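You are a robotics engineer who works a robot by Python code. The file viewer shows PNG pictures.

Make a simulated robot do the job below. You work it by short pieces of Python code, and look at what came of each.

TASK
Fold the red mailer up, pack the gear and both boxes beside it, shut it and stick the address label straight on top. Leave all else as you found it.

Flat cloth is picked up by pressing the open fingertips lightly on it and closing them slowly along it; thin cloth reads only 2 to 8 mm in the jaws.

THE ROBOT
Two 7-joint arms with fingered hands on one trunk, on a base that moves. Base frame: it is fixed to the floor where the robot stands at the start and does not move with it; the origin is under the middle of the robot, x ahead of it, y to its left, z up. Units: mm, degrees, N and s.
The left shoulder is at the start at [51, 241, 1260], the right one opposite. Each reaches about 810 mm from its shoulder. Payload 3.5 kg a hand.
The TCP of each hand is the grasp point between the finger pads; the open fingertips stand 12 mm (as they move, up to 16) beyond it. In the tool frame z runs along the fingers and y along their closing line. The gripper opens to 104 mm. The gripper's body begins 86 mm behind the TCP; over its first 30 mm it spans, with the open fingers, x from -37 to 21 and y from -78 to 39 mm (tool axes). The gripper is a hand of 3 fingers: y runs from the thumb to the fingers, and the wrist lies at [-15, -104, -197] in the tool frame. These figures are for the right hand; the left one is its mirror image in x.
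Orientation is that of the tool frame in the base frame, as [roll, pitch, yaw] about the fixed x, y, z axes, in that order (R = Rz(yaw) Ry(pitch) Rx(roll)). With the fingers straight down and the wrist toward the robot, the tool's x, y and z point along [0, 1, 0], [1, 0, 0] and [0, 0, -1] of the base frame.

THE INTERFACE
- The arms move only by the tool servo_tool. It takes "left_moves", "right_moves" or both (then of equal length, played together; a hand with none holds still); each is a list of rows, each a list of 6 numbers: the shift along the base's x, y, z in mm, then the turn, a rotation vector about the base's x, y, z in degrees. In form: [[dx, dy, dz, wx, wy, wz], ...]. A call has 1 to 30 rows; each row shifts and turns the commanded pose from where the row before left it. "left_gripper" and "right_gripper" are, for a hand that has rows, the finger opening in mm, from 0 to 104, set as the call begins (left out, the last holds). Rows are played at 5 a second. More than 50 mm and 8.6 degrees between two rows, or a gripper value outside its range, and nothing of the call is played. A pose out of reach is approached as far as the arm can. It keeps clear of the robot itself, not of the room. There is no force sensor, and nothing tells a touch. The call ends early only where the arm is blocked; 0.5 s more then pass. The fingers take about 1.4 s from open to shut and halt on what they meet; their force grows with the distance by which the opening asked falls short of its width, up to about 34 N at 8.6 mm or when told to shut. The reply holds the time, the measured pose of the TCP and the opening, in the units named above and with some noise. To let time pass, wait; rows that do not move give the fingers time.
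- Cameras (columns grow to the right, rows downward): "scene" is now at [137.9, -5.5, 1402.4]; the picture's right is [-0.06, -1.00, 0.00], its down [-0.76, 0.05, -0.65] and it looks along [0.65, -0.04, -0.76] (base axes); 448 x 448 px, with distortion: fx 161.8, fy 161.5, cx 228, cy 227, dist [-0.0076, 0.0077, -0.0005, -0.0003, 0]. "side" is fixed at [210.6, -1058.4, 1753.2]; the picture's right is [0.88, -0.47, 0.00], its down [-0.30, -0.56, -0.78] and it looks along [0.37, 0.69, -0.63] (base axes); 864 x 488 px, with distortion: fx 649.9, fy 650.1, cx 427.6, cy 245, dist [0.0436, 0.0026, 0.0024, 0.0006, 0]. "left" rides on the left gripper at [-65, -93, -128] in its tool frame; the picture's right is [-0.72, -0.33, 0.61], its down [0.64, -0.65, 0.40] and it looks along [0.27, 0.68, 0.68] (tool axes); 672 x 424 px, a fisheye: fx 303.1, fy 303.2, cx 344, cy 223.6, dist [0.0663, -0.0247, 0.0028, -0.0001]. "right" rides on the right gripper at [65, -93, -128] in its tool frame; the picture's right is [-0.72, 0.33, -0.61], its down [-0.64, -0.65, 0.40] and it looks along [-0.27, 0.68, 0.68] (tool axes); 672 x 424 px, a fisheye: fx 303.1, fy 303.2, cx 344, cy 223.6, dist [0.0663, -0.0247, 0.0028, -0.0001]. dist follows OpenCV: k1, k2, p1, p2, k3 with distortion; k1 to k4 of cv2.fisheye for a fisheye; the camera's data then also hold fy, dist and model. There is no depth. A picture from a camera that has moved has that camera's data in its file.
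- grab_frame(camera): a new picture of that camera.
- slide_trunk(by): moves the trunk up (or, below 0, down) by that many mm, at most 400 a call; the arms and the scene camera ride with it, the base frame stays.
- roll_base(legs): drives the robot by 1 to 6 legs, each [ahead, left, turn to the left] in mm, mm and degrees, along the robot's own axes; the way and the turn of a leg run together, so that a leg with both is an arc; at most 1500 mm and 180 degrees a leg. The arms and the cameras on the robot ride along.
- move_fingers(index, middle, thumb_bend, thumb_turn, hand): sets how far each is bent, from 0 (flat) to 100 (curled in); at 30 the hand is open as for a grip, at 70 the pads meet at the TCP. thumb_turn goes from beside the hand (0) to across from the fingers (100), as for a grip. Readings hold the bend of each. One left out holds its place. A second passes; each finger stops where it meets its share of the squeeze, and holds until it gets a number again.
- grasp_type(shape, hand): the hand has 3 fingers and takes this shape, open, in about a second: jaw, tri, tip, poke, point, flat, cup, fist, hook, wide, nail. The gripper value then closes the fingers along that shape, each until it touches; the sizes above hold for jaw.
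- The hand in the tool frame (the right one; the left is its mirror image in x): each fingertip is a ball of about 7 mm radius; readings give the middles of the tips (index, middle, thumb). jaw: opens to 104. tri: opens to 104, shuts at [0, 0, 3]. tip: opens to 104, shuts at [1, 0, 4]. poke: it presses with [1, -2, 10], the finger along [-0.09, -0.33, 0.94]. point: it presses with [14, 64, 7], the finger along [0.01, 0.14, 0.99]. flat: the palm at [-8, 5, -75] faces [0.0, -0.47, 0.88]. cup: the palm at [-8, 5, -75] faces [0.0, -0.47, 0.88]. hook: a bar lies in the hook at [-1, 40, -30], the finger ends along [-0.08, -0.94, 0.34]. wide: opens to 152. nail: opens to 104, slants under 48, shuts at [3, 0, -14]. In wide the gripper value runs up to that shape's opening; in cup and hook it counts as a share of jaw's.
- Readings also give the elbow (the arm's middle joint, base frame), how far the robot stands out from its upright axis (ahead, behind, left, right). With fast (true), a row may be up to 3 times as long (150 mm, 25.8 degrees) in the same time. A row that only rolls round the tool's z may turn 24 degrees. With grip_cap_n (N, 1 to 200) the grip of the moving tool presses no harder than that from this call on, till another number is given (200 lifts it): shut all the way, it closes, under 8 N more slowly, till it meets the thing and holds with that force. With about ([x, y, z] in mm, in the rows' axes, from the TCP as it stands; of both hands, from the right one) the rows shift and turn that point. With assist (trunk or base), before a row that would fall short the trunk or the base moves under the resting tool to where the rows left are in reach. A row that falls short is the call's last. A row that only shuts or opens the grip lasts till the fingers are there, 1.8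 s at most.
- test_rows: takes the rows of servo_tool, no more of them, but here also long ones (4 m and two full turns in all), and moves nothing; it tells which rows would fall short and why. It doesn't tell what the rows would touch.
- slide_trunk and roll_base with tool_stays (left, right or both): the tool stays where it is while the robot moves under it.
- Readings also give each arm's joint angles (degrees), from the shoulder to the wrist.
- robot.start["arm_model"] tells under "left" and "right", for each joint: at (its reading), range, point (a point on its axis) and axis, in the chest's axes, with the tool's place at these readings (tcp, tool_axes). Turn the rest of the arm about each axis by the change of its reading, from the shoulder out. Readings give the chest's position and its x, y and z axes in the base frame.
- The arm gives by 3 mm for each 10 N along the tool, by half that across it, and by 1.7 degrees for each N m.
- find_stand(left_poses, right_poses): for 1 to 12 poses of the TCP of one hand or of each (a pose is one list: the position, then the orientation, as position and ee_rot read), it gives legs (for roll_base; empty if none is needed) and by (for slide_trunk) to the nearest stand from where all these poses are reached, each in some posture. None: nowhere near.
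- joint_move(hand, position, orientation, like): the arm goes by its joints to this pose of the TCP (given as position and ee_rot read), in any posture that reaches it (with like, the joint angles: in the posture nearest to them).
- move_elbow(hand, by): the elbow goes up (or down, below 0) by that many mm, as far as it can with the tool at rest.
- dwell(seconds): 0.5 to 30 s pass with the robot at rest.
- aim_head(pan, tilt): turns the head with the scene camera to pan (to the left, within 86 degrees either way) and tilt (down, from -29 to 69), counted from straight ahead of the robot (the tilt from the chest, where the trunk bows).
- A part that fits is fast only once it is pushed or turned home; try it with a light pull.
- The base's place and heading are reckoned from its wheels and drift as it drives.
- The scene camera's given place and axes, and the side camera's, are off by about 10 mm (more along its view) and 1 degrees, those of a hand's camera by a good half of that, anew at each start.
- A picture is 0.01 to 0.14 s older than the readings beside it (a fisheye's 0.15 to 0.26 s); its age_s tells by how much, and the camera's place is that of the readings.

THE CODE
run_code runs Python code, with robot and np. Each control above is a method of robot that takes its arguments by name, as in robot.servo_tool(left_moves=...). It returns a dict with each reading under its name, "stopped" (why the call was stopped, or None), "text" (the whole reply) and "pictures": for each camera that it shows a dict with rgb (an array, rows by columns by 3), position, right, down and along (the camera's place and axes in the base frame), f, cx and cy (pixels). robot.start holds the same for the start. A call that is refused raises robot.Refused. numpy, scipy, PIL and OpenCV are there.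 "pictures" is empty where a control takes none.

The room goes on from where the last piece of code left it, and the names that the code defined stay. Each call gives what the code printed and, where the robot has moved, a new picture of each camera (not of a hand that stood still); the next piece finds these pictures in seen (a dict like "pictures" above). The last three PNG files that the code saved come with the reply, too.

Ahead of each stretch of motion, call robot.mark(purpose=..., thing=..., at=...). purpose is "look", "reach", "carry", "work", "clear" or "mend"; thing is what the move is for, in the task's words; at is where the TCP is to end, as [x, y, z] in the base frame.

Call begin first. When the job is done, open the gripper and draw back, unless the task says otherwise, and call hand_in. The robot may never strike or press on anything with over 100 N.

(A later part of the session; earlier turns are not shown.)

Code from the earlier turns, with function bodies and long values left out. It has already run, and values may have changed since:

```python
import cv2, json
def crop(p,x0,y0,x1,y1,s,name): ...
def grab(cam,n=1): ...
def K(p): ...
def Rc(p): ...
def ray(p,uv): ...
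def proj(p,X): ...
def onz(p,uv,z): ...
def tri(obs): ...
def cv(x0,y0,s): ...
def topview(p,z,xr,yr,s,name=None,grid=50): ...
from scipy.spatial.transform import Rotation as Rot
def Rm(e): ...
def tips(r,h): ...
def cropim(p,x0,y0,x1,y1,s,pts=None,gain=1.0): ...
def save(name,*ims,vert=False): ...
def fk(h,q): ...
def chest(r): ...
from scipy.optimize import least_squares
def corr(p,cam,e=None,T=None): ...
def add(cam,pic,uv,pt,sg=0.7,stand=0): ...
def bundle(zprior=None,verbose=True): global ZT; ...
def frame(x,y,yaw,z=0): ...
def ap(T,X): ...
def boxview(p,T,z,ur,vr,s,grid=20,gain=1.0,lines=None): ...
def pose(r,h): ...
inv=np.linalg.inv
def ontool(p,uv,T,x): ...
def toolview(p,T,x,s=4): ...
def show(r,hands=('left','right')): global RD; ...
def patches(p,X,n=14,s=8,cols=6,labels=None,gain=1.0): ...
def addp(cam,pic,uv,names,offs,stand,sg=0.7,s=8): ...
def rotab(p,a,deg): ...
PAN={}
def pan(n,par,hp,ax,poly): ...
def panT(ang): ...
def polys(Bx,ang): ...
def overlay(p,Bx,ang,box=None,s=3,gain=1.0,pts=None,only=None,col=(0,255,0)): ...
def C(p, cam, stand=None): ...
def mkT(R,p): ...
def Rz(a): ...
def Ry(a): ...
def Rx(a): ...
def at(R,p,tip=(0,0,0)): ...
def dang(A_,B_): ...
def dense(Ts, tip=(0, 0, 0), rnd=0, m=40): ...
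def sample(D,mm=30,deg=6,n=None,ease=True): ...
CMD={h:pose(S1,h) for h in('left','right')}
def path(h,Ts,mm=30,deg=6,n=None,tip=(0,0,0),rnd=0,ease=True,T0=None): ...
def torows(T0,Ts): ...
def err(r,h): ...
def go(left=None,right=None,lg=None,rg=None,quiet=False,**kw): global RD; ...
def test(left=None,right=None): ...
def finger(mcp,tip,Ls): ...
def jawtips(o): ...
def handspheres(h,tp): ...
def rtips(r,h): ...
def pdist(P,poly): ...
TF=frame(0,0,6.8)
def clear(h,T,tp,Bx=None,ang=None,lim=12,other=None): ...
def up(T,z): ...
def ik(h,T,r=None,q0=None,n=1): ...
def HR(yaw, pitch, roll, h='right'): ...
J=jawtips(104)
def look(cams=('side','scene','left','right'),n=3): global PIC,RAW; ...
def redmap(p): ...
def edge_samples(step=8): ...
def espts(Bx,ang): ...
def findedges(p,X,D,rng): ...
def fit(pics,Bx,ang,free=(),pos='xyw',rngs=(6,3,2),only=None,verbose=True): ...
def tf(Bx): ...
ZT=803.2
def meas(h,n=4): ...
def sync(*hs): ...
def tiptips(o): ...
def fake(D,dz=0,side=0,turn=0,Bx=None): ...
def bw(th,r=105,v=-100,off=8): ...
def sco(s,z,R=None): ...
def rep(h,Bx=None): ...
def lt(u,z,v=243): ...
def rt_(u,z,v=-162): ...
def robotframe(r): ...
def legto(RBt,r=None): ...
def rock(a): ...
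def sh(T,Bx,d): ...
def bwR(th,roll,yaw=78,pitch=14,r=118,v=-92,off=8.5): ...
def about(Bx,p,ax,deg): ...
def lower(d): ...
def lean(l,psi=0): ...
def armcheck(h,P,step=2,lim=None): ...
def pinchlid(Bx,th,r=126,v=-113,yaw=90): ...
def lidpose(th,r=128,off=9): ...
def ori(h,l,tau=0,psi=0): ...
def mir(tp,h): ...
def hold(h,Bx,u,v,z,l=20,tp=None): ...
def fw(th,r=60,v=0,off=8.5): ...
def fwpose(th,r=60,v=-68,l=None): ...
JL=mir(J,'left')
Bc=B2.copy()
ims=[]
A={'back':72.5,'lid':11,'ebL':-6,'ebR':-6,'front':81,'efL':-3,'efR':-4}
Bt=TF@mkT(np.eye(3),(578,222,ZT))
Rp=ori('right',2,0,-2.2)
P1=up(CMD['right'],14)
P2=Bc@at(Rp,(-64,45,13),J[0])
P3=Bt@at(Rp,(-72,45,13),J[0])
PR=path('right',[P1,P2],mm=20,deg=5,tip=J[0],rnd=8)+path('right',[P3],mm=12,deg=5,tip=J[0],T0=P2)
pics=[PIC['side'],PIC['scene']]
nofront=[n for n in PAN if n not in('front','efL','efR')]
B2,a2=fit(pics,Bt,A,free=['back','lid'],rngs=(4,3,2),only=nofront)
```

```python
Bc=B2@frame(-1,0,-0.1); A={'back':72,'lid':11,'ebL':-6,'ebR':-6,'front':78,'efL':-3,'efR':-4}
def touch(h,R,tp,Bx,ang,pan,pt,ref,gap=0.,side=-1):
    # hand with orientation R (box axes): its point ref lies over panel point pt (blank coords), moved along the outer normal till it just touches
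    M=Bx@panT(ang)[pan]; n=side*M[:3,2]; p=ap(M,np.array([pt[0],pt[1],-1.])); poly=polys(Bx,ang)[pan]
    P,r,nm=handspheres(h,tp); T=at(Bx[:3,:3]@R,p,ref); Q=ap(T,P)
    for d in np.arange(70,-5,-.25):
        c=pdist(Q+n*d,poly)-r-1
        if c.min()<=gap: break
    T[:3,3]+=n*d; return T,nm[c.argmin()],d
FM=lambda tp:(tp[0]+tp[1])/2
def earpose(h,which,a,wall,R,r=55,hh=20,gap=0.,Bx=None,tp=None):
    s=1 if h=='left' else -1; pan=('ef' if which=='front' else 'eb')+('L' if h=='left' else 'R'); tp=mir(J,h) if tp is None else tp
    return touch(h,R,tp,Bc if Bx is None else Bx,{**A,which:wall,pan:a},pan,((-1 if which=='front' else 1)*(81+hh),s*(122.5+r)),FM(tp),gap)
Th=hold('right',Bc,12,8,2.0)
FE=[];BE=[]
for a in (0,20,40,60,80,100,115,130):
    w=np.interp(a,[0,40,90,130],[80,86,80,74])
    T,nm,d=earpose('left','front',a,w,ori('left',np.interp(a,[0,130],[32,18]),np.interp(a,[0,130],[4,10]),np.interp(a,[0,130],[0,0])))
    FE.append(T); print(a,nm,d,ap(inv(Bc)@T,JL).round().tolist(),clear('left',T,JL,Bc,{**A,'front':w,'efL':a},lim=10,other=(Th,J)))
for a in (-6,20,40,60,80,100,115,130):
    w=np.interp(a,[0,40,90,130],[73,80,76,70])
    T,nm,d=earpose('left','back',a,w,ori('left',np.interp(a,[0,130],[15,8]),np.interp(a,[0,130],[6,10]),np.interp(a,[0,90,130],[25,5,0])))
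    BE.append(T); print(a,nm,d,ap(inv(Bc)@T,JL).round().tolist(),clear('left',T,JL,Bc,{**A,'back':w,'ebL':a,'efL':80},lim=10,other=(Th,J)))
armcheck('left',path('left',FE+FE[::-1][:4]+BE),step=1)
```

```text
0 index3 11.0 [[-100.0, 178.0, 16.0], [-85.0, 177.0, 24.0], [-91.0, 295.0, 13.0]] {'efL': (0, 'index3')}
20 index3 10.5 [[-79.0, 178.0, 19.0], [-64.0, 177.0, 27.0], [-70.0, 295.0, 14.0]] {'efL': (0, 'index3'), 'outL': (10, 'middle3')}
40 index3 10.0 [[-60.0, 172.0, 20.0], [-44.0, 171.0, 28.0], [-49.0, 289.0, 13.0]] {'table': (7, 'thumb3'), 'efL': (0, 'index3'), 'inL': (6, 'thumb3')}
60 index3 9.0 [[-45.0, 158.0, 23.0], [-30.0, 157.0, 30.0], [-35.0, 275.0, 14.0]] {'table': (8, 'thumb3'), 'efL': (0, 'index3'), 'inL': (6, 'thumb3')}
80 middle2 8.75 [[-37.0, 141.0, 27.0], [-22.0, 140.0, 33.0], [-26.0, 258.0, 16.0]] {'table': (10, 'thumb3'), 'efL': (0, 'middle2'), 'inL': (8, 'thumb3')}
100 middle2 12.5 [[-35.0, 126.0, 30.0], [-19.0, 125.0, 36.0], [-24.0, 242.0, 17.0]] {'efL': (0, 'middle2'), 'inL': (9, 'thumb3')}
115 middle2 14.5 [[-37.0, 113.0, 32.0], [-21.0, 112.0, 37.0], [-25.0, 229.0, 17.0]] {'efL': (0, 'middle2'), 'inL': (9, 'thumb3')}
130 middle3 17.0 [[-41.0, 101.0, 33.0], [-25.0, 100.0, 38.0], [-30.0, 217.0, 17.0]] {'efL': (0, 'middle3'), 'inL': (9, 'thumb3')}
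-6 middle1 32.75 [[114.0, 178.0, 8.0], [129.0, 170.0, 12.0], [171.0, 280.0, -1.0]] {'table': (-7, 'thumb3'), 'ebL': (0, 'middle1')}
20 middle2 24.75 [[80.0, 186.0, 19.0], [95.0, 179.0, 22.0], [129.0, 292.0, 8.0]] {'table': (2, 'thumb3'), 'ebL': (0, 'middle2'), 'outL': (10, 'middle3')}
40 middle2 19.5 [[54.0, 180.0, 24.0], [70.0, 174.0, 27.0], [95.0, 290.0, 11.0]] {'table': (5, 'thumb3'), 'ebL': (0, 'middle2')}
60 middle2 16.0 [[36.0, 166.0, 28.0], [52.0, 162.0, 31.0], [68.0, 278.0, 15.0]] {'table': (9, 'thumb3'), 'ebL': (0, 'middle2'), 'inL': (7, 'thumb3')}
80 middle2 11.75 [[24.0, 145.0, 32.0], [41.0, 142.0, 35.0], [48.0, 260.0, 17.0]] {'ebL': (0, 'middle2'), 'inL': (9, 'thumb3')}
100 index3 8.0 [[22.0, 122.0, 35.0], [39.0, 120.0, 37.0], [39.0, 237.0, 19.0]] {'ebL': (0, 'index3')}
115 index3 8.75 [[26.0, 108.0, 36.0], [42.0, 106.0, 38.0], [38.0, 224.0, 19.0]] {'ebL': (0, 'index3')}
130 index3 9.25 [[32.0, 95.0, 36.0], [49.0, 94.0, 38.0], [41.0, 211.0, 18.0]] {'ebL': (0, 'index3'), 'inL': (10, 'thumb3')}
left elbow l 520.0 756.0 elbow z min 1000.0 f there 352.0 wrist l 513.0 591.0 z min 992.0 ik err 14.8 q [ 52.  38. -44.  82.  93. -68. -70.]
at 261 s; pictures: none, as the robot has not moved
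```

```python
def earstrokes(h,Th,verbose=True):
    S='L' if h=='left' else 'R'; tp=mir(J,h); FE=[];BE=[]
    for a in (0,20,40,60,80,100,115,130):
        w=np.interp(a,[0,40,90,130],[80,86,80,74])
        T,nm,d=earpose(h,'front',a,w,ori(h,np.interp(a,[0,130],[34,20]),np.interp(a,[0,130],[2,8]),np.interp(a,[0,130],[0,0])),r=np.interp(a,[0,130],[58,56]),hh=26)
        FE.append(T)
        if verbose: print(a,nm,d,ap(inv(Bc)@T,tp).round().tolist(),clear(h,T,tp,Bc,{**A,'front':w,'ef'+S:a},lim=10,other=(Th,J)))
    for a in (-6,20,40,60,80,100,115,130):
        w=np.interp(a,[0,40,90,130],[73,80,76,70])
        T,nm,d=earpose(h,'back',a,w,ori(h,np.interp(a,[0,130],[14,14]),np.interp(a,[0,130],[0,8]),np.interp(a,[0,40,90,130],[-42,-32,-12,-5])),r=np.interp(a,[0,130],[58,56]),hh=np.interp(a,[0,60],[32,26]))
        BE.append(T)
        if verbose: print(a,nm,d,ap(inv(Bc)@T,tp).round().tolist(),clear(h,T,tp,Bc,{**A,'back':w,'eb'+S:a,'ef'+S:80},lim=10,other=(Th,J)))
    return FE,BE
FE,BE=earstrokes('left',Th)
def toback(h,FE,BE):
    s=1 if h=='left' else -1; tp=mir(J,h)
    return [FE[6],FE[5],FE[4],Bc@at(ori(h,20,3,-10),(-12,s*170,36),FM(tp)),Bc@at(ori(h,16,0,-30),(60,s*216,36),FM(tp)),sh(BE[0],Bc,(6,s*40,0)),sh(BE[0],Bc,(10,s*2,0))]
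Pa=path('left',FE,mm=16,deg=5,tip=FM(JL))
Pb=path('left',toback('left',FE,BE),mm=26,deg=6,tip=FM(JL),rnd=10,T0=FE[-1])
Pc=path('left',BE,mm=16,deg=6,tip=FM(JL),T0=Pb[-1])
print(len(Pa),len(Pb),len(Pc))
armcheck('left',Pa+Pb+Pc,step=1)
for T in Pb: print(ap(inv(Bc)@T,FM(JL)).round(),clear('left',T,JL,Bc,{**A,'efL':70},lim=8))
test(left=Pa+Pb+Pc)
```

```text
0 index3 11.0 [[-101.0, 181.0, 21.0], [-87.0, 180.0, 30.0], [-94.0, 298.0, 22.0]] {'efL': (0, 'index3')}
20 index3 10.5 [[-79.0, 181.0, 25.0], [-64.0, 180.0, 33.0], [-71.0, 298.0, 24.0]] {'efL': (0, 'index3')}
40 index3 9.75 [[-58.0, 173.0, 26.0], [-43.0, 172.0, 34.0], [-50.0, 291.0, 23.0]] {'efL': (0, 'index3')}
60 index3 9.0 [[-44.0, 159.0, 29.0], [-29.0, 158.0, 36.0], [-35.0, 277.0, 24.0]] {'efL': (0, 'index3')}
80 middle2 9.25 [[-37.0, 142.0, 33.0], [-21.0, 141.0, 39.0], [-27.0, 259.0, 26.0]] {'efL': (0, 'middle2')}
100 middle2 13.25 [[-35.0, 126.0, 36.0], [-19.0, 125.0, 42.0], [-25.0, 243.0, 27.0]] {'efL': (0, 'middle2')}
115 middle2 15.5 [[-37.0, 113.0, 38.0], [-21.0, 112.0, 44.0], [-26.0, 230.0, 27.0]] {'efL': (0, 'middle2')}
130 middle3 17.0 [[-42.0, 100.0, 39.0], [-26.0, 99.0, 44.0], [-31.0, 217.0, 27.0]] {'efL': (0, 'middle3')}
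-6 index1 51.75 [[137.0, 170.0, 14.0], [150.0, 180.0, 17.0], [62.0, 261.0, 16.0]] {'table': (7, 'middle3'), 'ebL': (0, 'index1'), 'dustL': (8, 'palm'), 'inL': (8, 'thumb3')}
20 index1 36.0 [[92.0, 184.0, 26.0], [106.0, 194.0, 30.0], [27.0, 282.0, 26.0]] {'ebL': (0, 'index1')}
40 middle2 25.75 [[59.0, 179.0, 31.0], [74.0, 187.0, 34.0], [3.0, 282.0, 28.0]] {'ebL': (0, 'middle2')}
60 middle2 22.5 [[39.0, 168.0, 33.0], [54.0, 173.0, 37.0], [-2.0, 278.0, 28.0]] {'ebL': (0, 'middle2')}
80 middle2 17.5 [[25.0, 148.0, 38.0], [41.0, 151.0, 41.0], [0.0, 263.0, 30.0]] {'ebL': (0, 'middle2')}
100 middle2 10.75 [[22.0, 122.0, 41.0], [39.0, 124.0, 44.0], [10.0, 239.0, 31.0]] {'ebL': (0, 'middle2')}
115 index3 8.25 [[27.0, 106.0, 41.0], [43.0, 107.0, 45.0], [20.0, 223.0, 30.0]] {'ebL': (0, 'index3')}
130 index3 9.0 [[34.0, 93.0, 41.0], [51.0, 94.0, 45.0], [33.0, 210.0, 28.0]] {'ebL': (0, 'index3')}
12 13 13
left elbow l 631.0 758.0 elbow z min 1000.0 f there 345.0 wrist l 494.0 574.0 z min 995.0 ik err 0.0 q [ 50.  43. -46.  94.  85. -59. -60.]
[-29. 114.  41.] {'efL': (-5, 'index1')}
[-28. 138.  37.] {'efL': (-9, 'middle2')}
[-21. 155.  36.] {'efL': (0, 'middle2')}
[-12. 168.  36.] {'efL': (8, 'middle2')}
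[  5. 181.  36.] {}
[ 24. 193.  36.] {}
[ 43. 205.  36.] {}
[ 66. 216.  35.] {}
[ 93. 216.  28.] {'ebL': (8, 'middle3')}
[120. 215.  22.] {'ebL': (3, 'middle2')}
[146. 213.  16.] {'table': (8, 'middle3')}
[152. 189.  16.] {'table': (7, 'middle3')}
[153. 177.  16.] {'table': (7, 'middle3'), 'ebL': (7, 'index1'), 'dustL': (8, 'palm')}
left every row is in reach
left fingertips at the last pose, as now bent (base frame): [[577.0, 388.0, 845.0], [562.0, 455.0, 886.0], [556.0, 503.0, 829.0]]
at 261 s; pictures: scene, side
```

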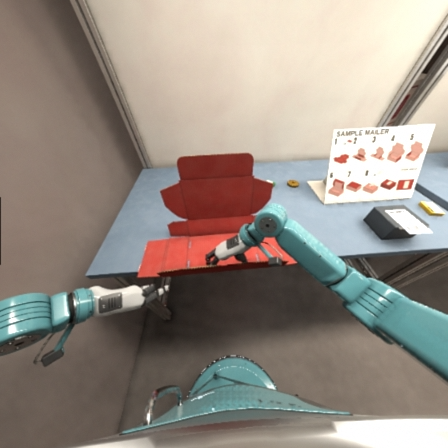

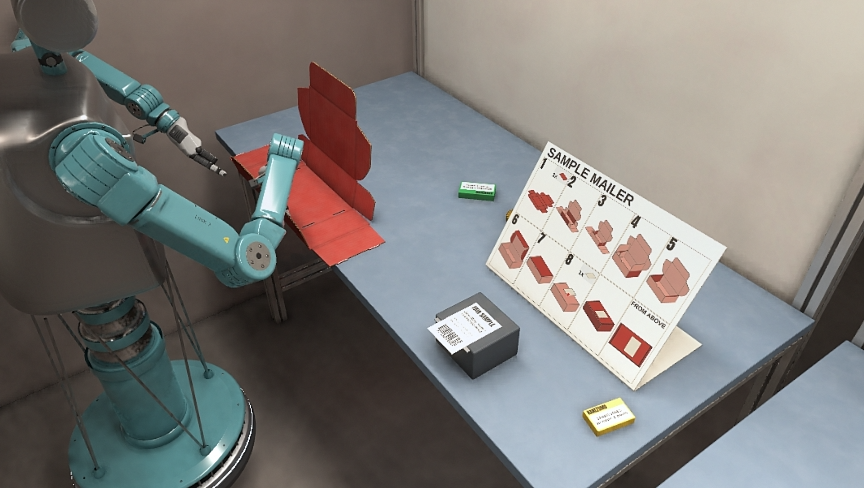

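```python
robot.mark(purpose='reach',thing='left front ear of the red mailer',at=[float(x) for x in FE[0][:3,3]])
r=robot.grasp_type(shape='jaw',hand='left'); show(r,('left',)); print(r['left_fingertips'])
PR=path('right',[up(Th,16),Th],mm=22,deg=5,tip=J[0],rnd=8)
Pa=path('left',FE,mm=15,deg=5,tip=FM(JL))
k=len(PR)-1
PL=[CMD['left']]*k+Pa
print(len(PR),len(PL))
robot.mark(purpose='work',thing='left front ear of the red mailer',at=[float(x) for x in PL[-1][:3,3]])
r=go(left=PL,right=PR)
rep('right',Bc);rep('left',Bc)
look(n=3)
pics=[PIC['side'],PIC['scene']]
nofront=[n for n in PAN if n not in('front','efL','efR')]
B2,a2=fit(pics,Bc,{**A,'efL':130,'front':75},free=['back','lid'],rngs=(3,2),only=nofront); print(tf(B2))
save('a.png',overlay(PIC['side'],B2,a2,s=4),overlay(PIC['scene'],B2,a2,s=4.5))
save('b.png',overlay(PIC['left'],B2,a2,box=(0,0,672,424),s=1.2),overlay(PIC['right'],B2,a2,box=(0,0,672,424),s=1.2))
```

```text
t 262.1 stopped None base [48.6, 226.5, 5.5] chest [109.6, 236.2, 1171.7]
  left [391.8, 499.4, 830.0] [176.1, -34.9, 9.7] open 94.3 jaw bend [31.0, 34.0, 34.0, 97.0] q [6.3, 83.8, -39.3, 135.6, 44.3, -15.7, -36.1] elb [99.5, 772.9, 1119.1]
[[-6.3, 59.4, 2.3], [10.7, 54.1, 4.3], [-0.1, -58.6, 1.6]]
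6 17
t 266.3 stopped None base [48.6, 226.5, 5.5] chest [109.1, 236.2, 1171.8]
  left [495.3, 442.9, 837.5] [172.1, -20.2, 7.3] open 96.4 jaw bend [32.0, 30.0, 34.0, 97.0] q [40.1, 55.2, -47.2, 112.5, 83.2, -48.9, -60.7] elb [198.9, 719.8, 1014.1]
  right [577.6, 240.2, 811.5] [178.8, 20.2, -172.4] open 98.7 jaw bend [30.0, 30.0, 34.0, 98.0] q [44.0, 19.1, -41.9, 92.7, 56.1, -68.2, -57.8] elb [344.8, -65.4, 942.1]
  err left [ 0.   0.7 -2.4] [ 0.1 -0.2 -0.1]
  err right [ 3.8 -1.4  2.3] [-0.2 -0.2  0.1]
  right tips tool [[6.4, 59.7, 1.6], [-12.6, 59.1, 3.6], [0.7, -59.9, 0.5]] box [[14.4, 7.2, 5.8], [32.9, 6.7, 10.4], [20.6, -112.3, 6.4]]
  left tips tool [[-6.0, 56.9, 2.7], [10.5, 58.5, 4.0], [0.0, -60.7, 2.1]] box [[-42.5, 102.4, 37.1], [-26.7, 100.6, 41.8], [-31.3, 219.0, 24.5]]
fit {'x': np.float64(5.4), 'y': np.float64(0.7), 'w': np.float64(-1.1), 'back': np.float64(1.1), 'lid': np.float64(-0.9)} sd [0.5 0.6 0.1 0.9 1.1] n [227, 203] med 0.43 {'back': np.float64(73.1), 'lid': np.float64(10.1), 'ebL': -6, 'ebR': -6, 'front': 75, 'efL': 130, 'efR': -4}
(array([586.4, 223.1, 803.2]), array([ 0.  ,  0.  , -0.45]))
at 269 s; pictures: scene, right, left, side, a.png, b.png
```

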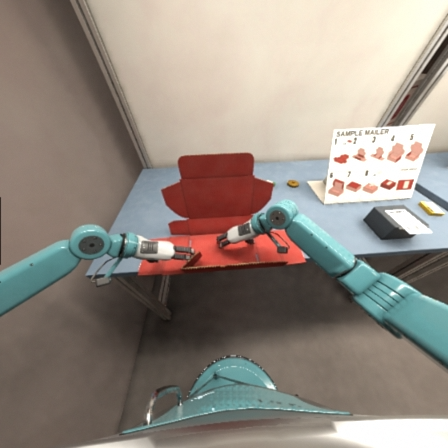

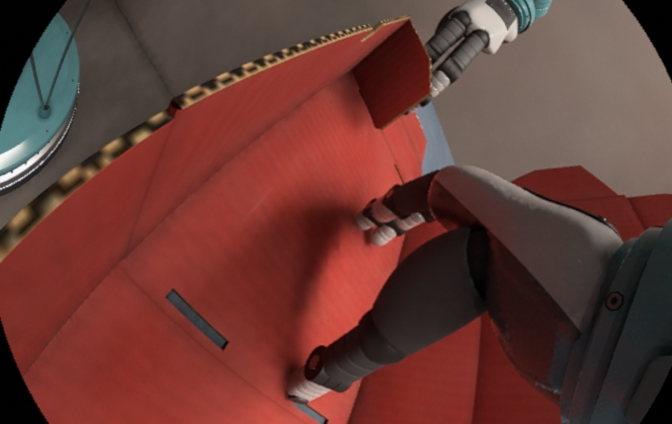

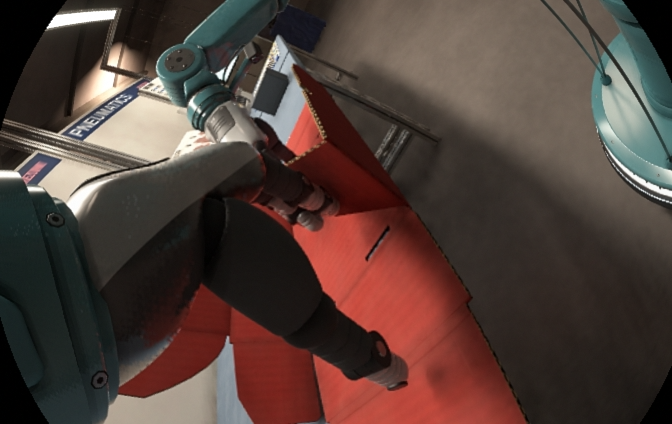

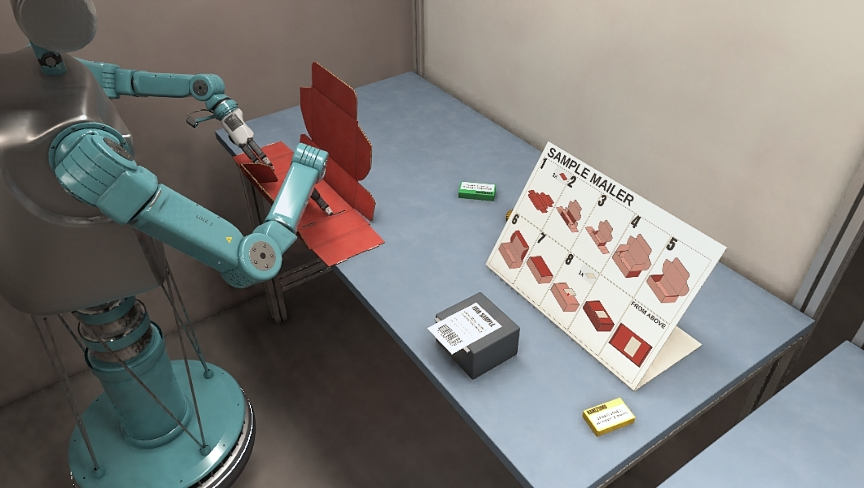

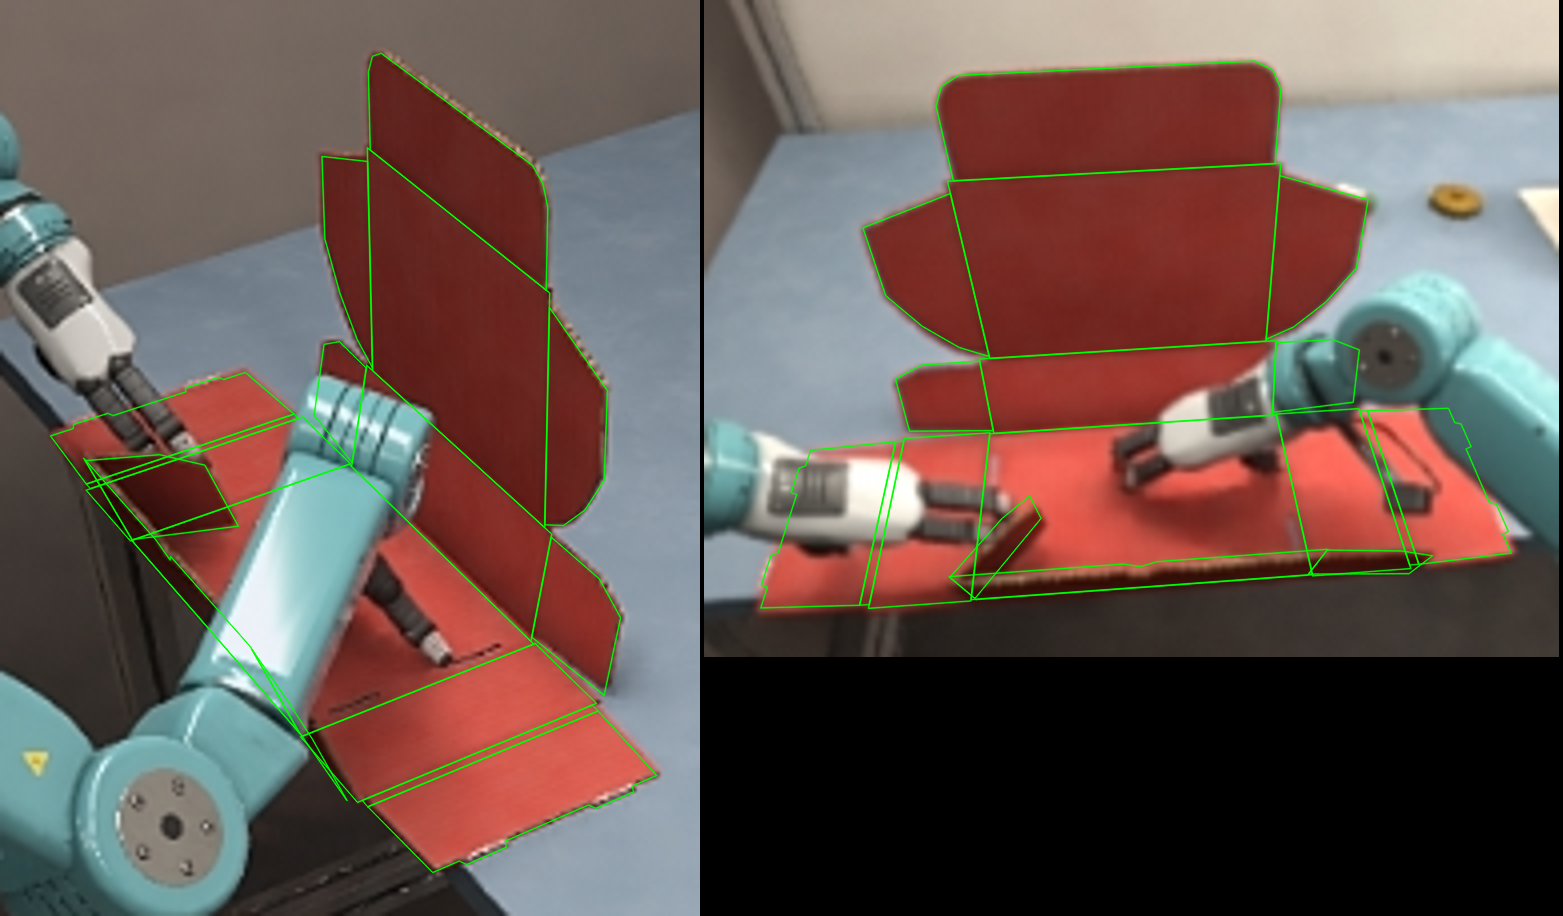

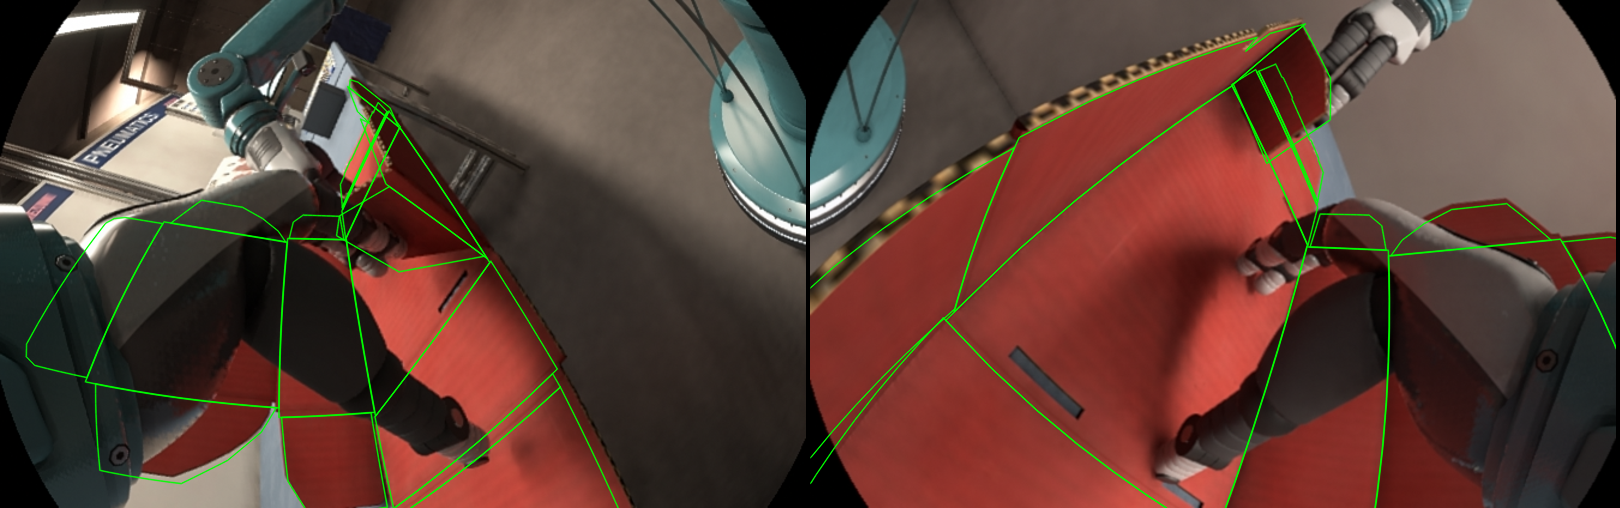

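```python
Bc=B2@frame(-2,0,0.3); A.update(back=72.5,lid=11,front=76,efL=80)
def backstroke(h,Th,verbose=True):
    S='L' if h=='left' else 'R'; tp=mir(J,h); BE=[]
    for a in (-6,20,40,60,80,100,115,132):
        w=np.interp(a,[0,40,90,130],[73,79,76,70])
        T,nm,d=earpose(h,'back',a,w,ori(h,np.interp(a,[0,130],[8,12]),np.interp(a,[0,130],[10,9]),np.interp(a,[0,40,90,130],[-26,-22,-10,-5])),r=np.interp(a,[0,130],[62,56]),hh=np.interp(a,[0,60],[46,28]))
        BE.append(T)
        if verbose: print(a,nm,d,ap(inv(Bc)@T,tp).round().tolist(),clear(h,T,tp,Bc,{**A,'back':w,'eb'+S:a,'ef'+S:80},lim=10,other=(Th,J)))
    return BE
BE=backstroke('left',Th)
def toback(h,FE,BE):
    s=1 if h=='left' else -1; tp=mir(J,h)
    return [FE[6],FE[5],FE[4],Bc@at(ori(h,18,6,-8),(-14,s*172,42),FM(tp)),Bc@at(ori(h,10,9,-22),(60,s*220,42),FM(tp)),sh(BE[0],Bc,(6,s*38,2)),sh(BE[0],Bc,(8,s*2,0))]
Pb=path('left',toback('left',FE,BE),mm=26,deg=6,tip=FM(JL),rnd=8)
Pc=path('left',BE,mm=15,deg=6,tip=FM(JL),T0=Pb[-1])
print(len(Pb),len(Pc))
armcheck('left',Pb+Pc,step=1)
for T in Pb: print(ap(inv(Bc)@T,FM(JL)).round(),clear('left',T,JL,Bc,{**A,'efL':70},lim=8))
test(left=Pb+Pc)
```

```text
-6 middle2 23.75 [[113.0, 178.0, 36.0], [129.0, 185.0, 38.0], [70.0, 286.0, 18.0]] {'ebL': (0, 'middle2')}
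20 middle2 24.25 [[82.0, 185.0, 39.0], [98.0, 191.0, 41.0], [43.0, 295.0, 21.0]] {'ebL': (0, 'middle2')}
40 middle2 22.25 [[56.0, 180.0, 38.0], [72.0, 186.0, 41.0], [21.0, 291.0, 21.0]] {'ebL': (0, 'middle2')}
60 middle2 19.75 [[36.0, 167.0, 37.0], [52.0, 171.0, 39.0], [10.0, 281.0, 20.0]] {'ebL': (0, 'middle2')}
80 middle2 15.25 [[24.0, 146.0, 41.0], [40.0, 149.0, 43.0], [8.0, 262.0, 24.0]] {'ebL': (0, 'middle2')}
100 middle2 9.5 [[22.0, 121.0, 43.0], [39.0, 123.0, 46.0], [13.0, 237.0, 27.0]] {'ebL': (0, 'middle2')}
115 index3 8.25 [[27.0, 106.0, 44.0], [44.0, 106.0, 47.0], [22.0, 222.0, 28.0]] {'ebL': (0, 'index3')}
132 index3 9.0 [[35.0, 92.0, 43.0], [52.0, 92.0, 46.0], [35.0, 208.0, 27.0]] {'ebL': (0, 'index3')}
11 12
left elbow l 644.0 717.0 elbow z min 1012.0 f there 346.0 wrist l 505.0 615.0 z min 1010.0 ik err 0.0 q [ 53.  42. -49.  89.  90. -59. -63.]
[-34. 113.  41.] {'efL': (-6, 'index1')}
[-33. 138.  37.] {'efL': (-9, 'middle2')}
[-23. 158.  39.] {'efL': (3, 'middle2')}
[ -8. 176.  42.] {}
[ 17. 192.  42.] {}
[ 42. 209.  42.] {}
[ 69. 220.  42.] {}
[ 95. 220.  40.] {}
[122. 219.  39.] {}
[128. 196.  38.] {'ebL': (7, 'middle2')}
[129. 184.  37.] {'ebL': (7, 'middle2')}
left every row is in reach
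left fingertips at the last pose, as now bent (base frame): [[579.0, 384.0, 845.0], [595.0, 389.0, 846.0], [564.0, 503.0, 828.0]]
at 269 s; pictures: scene, side
```

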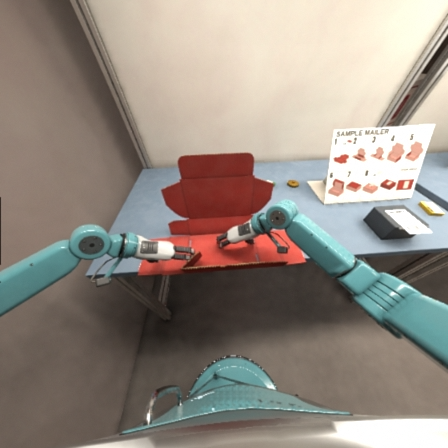

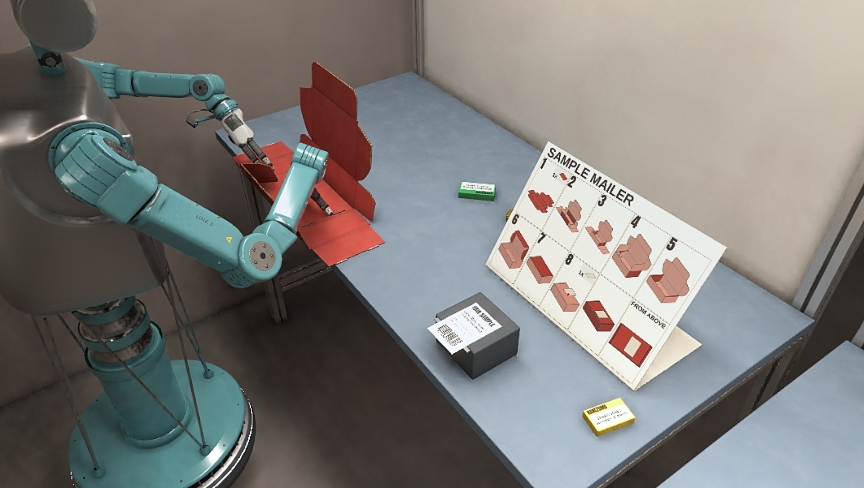

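```python
robot.mark(purpose='work',thing='left back ear of the red mailer',at=[float(x) for x in Pc[-1][:3,3]])
r=go(left=Pb+Pc)
rep('right',Bc);rep('left',Bc)
look(n=3)
pics=[PIC['side'],PIC['scene']]
stat=[n for n in PAN if n not in('front','efL','efR','ebL','ebR')]
B2,a2=fit(pics,Bc,{**A,'efL':80,'ebL':132},free=['back','lid'],rngs=(4,3,2),only=stat); print(tf(B2))
save('a.png',overlay(PIC['side'],B2,a2,s=4),overlay(PIC['scene'],B2,a2,s=4.5))
save('b.png',overlay(PIC['left'],B2,a2,box=(0,0,672,424),s=1.2),overlay(PIC['right'],B2,a2,box=(0,0,672,424),s=1.2))
```

```text
t 273.8 stopped None base [48.6, 226.4, 5.4] chest [108.8, 235.8, 1173.9]
  left [574.4, 444.9, 838.7] [170.9, -12.0, 12.3] open 98.8 jaw bend [26.0, 30.0, 34.0, 97.0] q [52.0, 41.7, -47.8, 88.4, 89.4, -59.5, -63.5] elb [265.9, 677.4, 1009.6]
  err left [ 0.8  0.6 -3.1] [-0.1 -0.   0.6]
  err right [ 4.5 -1.6  6.8] [ 1.6 -0.2  0.4]
  right tips tool [[4.3, 44.3, 4.5], [-12.6, 59.1, 3.6], [-0.1, -60.2, 2.0]] box [[14.7, -8.8, 9.3], [29.8, 6.1, 16.8], [20.9, -113.2, 7.9]]
  left tips tool [[-9.1, 64.2, 0.1], [10.5, 58.5, 4.0], [-0.9, -58.6, 1.3]] box [[33.6, 86.5, 43.4], [53.1, 93.5, 42.9], [33.9, 208.2, 25.0]]
fit {'x': np.float64(13.5), 'y': np.float64(-3.1), 'w': np.float64(-0.8), 'back': np.float64(10.5), 'lid': np.float64(-3.0)} sd [1.5 1.1 0.3 1.7 3.1] n [83, 105] med 1.23 {'back': np.float64(83.0), 'lid': np.float64(8.0), 'ebL': 132, 'ebR': -6, 'front': 76, 'efL': 80, 'efR': -4}
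(array([597.8, 220. , 803.2]), array([ 0.  ,  0.  , -0.98]))
at 274 s; pictures: scene, right, left, side, a.png, b.png
```

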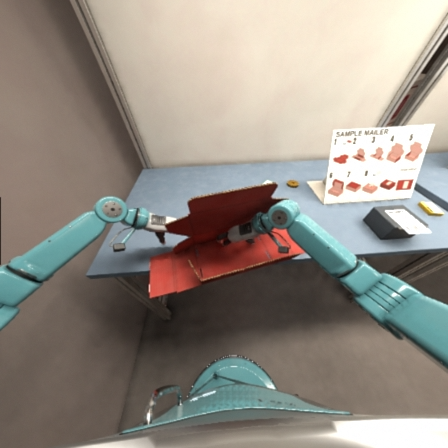

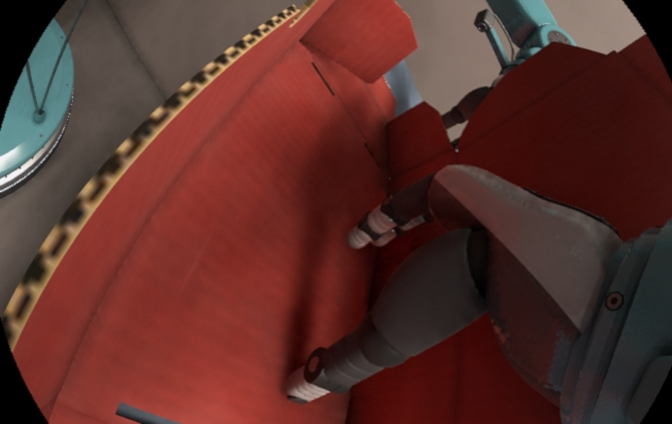

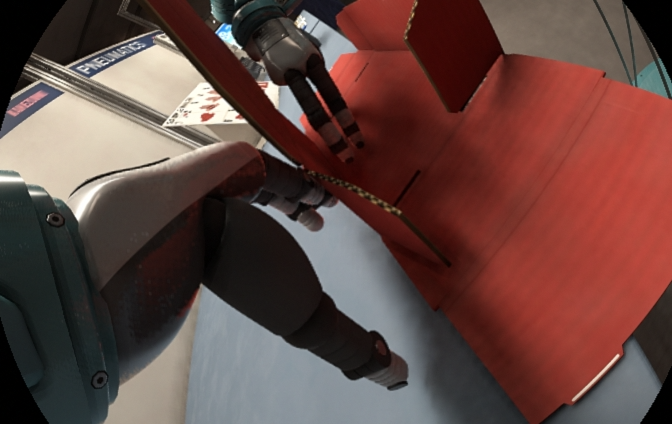

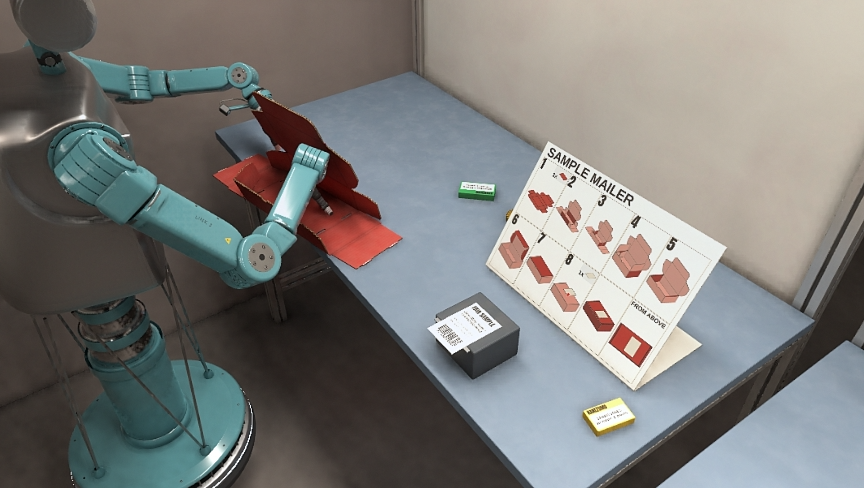

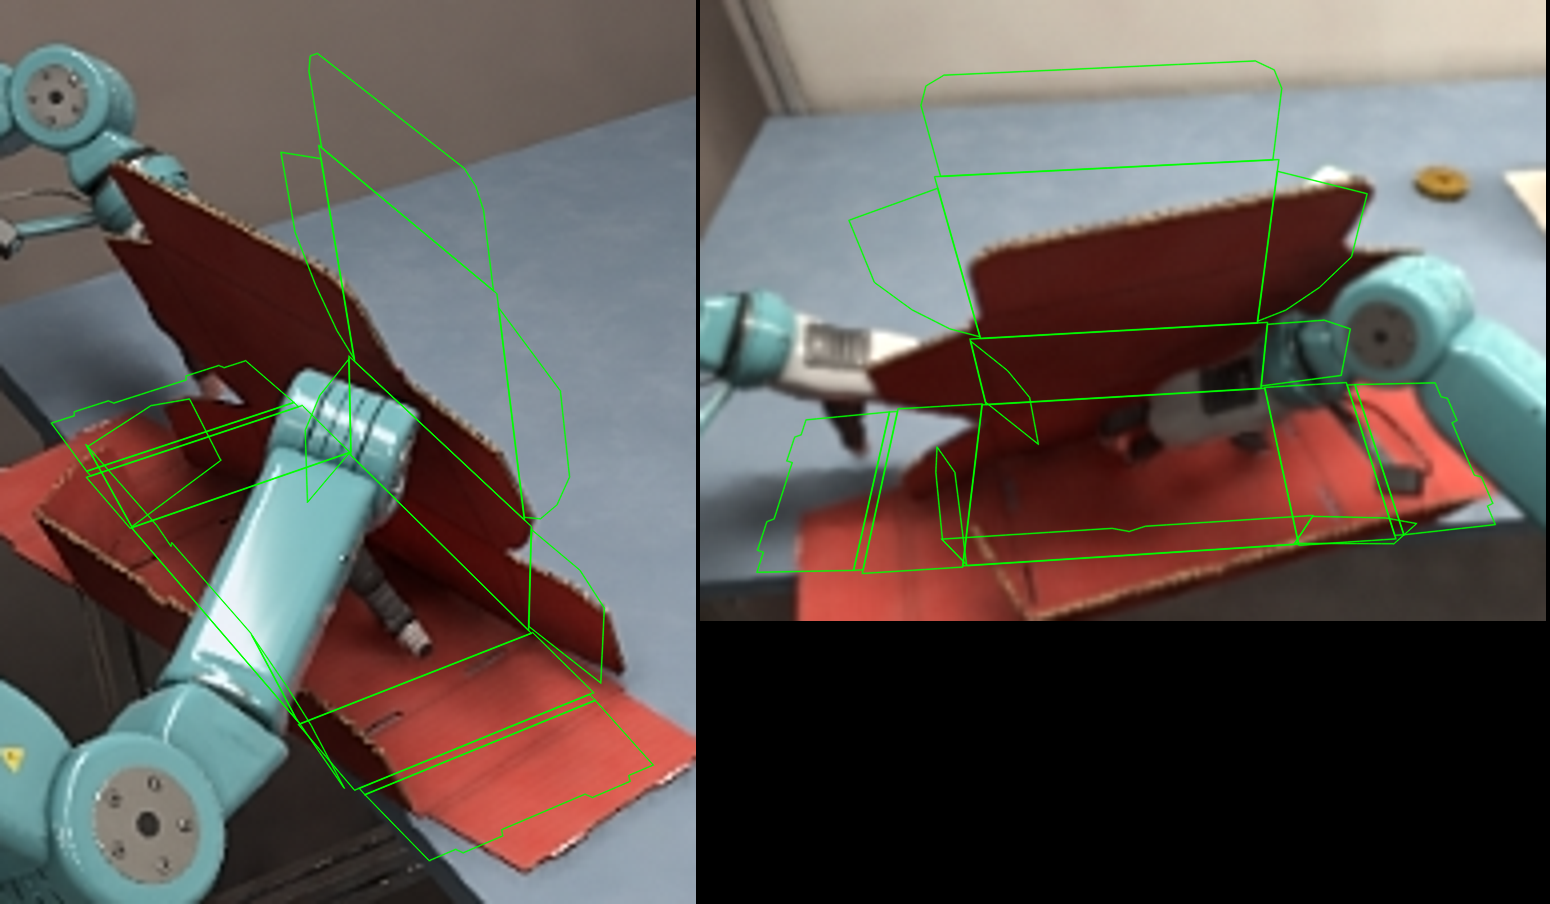

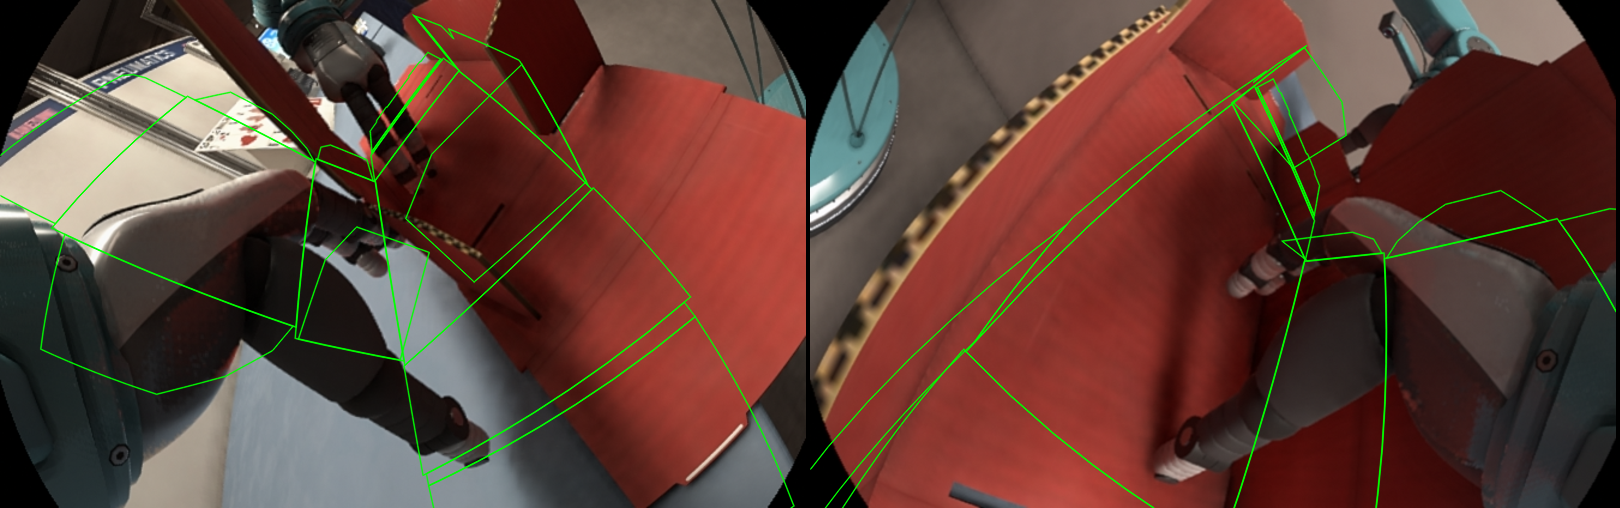

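```python
def ptfit(obs,Bx,ang,free=(),pos='xyw'):
    keys='xyzrpw'
    def st(x):
        e=np.zeros(6)
        for i,k in enumerate(pos): e[keys.index(k)]=x[i]
        a=dict(ang)
        for i,n in enumerate(free): a[n]=ang.get(n,0)+x[len(pos)+i]
        return Bx@mkT(Rot.from_rotvec(np.radians(e[3:])).as_matrix(),e[:3]),a
    def f(x):
        B,a=st(x); T=panT(a)
        return np.concatenate([(proj(p,ap(B@T[n],np.array([[q[0],q[1],q[2] if len(q)>2 else -1.]])))[0]-np.array(uv)) for p,n,q,uv in obs]+[x*0.005])
    so=least_squares(f,np.zeros(len(pos)+len(free)),loss='soft_l1'); B,a=st(so.x)
    print('ptfit',tf(B),{k:round(float(v),1) for k,v in a.items() if v},'res',np.linalg.norm(so.fun[:2*len(obs)].reshape(-1,2),axis=1).round(1)); return B,a
S_,Sc,Lp,Rp_=PIC['side'],PIC['scene'],PIC['left'],PIC['right']
obs=[(S_,'inR',(72.5,-279),(402,238)),(S_,'inR',(-72.5,-279),(357,269)),(S_,'inL',(-72.5,279),(214,177)),(Sc,'inL',(-72.5,279),(150,297)),(Sc,'inL',(72.5,279),(151,257)),
 (Lp,'inL',(72.5,279),(540,428)),(Lp,'outL',(79,200),(437,309)),(Lp,'outL',(-79,200),(604,70)),(Lp,'floor',(-78,126),(503,54)),
 (S_,'tuck',(368,104),(254,92)),(Sc,'tuck',(368,104),(191,199)),(Sc,'tuck',(368,-104),(277,183)),(Sc,'dustL',(275,180),(165,227)),
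 (Lp,'ebL',(81,197),(452,267)),(Lp,'ebL',(134,197),(398,212)),(Lp,'efL',(-81,197),(459,112)),(Lp,'efL',(-134,197),(417,52)),(Rp_,'efL',(-81,197),(370,83)),(Rp_,'efL',(-134,197),(417,47))]
B2,a2=ptfit(obs,Bc,{**A,'back':105,'ebL':20,'efL':80},free=['back','lid','ebL','efL','front'])
B3,a3=ptfit(obs,B2,a2,free=['back','lid','ebL','efL','front'],pos='xyzrpw')
save('a.png',overlay(PIC['side'],B2,a2,s=4),overlay(PIC['scene'],B2,a2,s=4.5))
save('b.png',overlay(PIC['left'],B2,a2,box=(0,0,672,424),s=1.2),overlay(PIC['right'],B2,a2,box=(0,0,672,424),s=1.2))
rep('right',B2);rep('left',B2)
```

```text
ptfit (array([566.4, 187.7, 803.2]), array([ 0.  ,  0.  , 13.23])) {'back': 96.7, 'lid': 14.5, 'ebL': 18.3, 'ebR': -6.0, 'front': 75.9, 'efL': 70.1, 'efR': -4.0} res [ 0.5  0.2  3.7  1.5  1.   5.6  0.7  4.3  5.2  3.1  4.   2.5  2.9  6.3
 10.4 13.2  6.   5.6  4.4]
ptfit (array([566.9, 189.8, 803.7]), array([ 1.33, -0.84, 13.77])) {'back': 99.6, 'lid': 10.4, 'ebL': 17.9, 'ebR': -6.0, 'front': 78.0, 'efL': 70.2, 'efR': -4.0} res [ 0.4  1.5  5.3  1.6  2.2  0.8  3.5  4.9  3.6  3.5  1.8  0.6  2.9  4.6
  1.3 12.6  9.4  4.5  1.9]
  right tips tool [[4.3, 44.3, 4.5], [-12.6, 59.1, 3.6], [-0.1, -60.2, 2.0]] box [[37.9, 18.4, 9.3], [56.0, 29.4, 16.8], [19.8, -84.6, 7.9]]
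  left tips tool [[-9.1, 64.2, 0.1], [10.5, 58.5, 4.0], [-0.9, -58.6, 1.3]] box [[78.3, 106.8, 43.4], [99.0, 109.1, 42.9], [106.8, 225.1, 25.0]]
at 274 s; pictures: a.png, b.png
```

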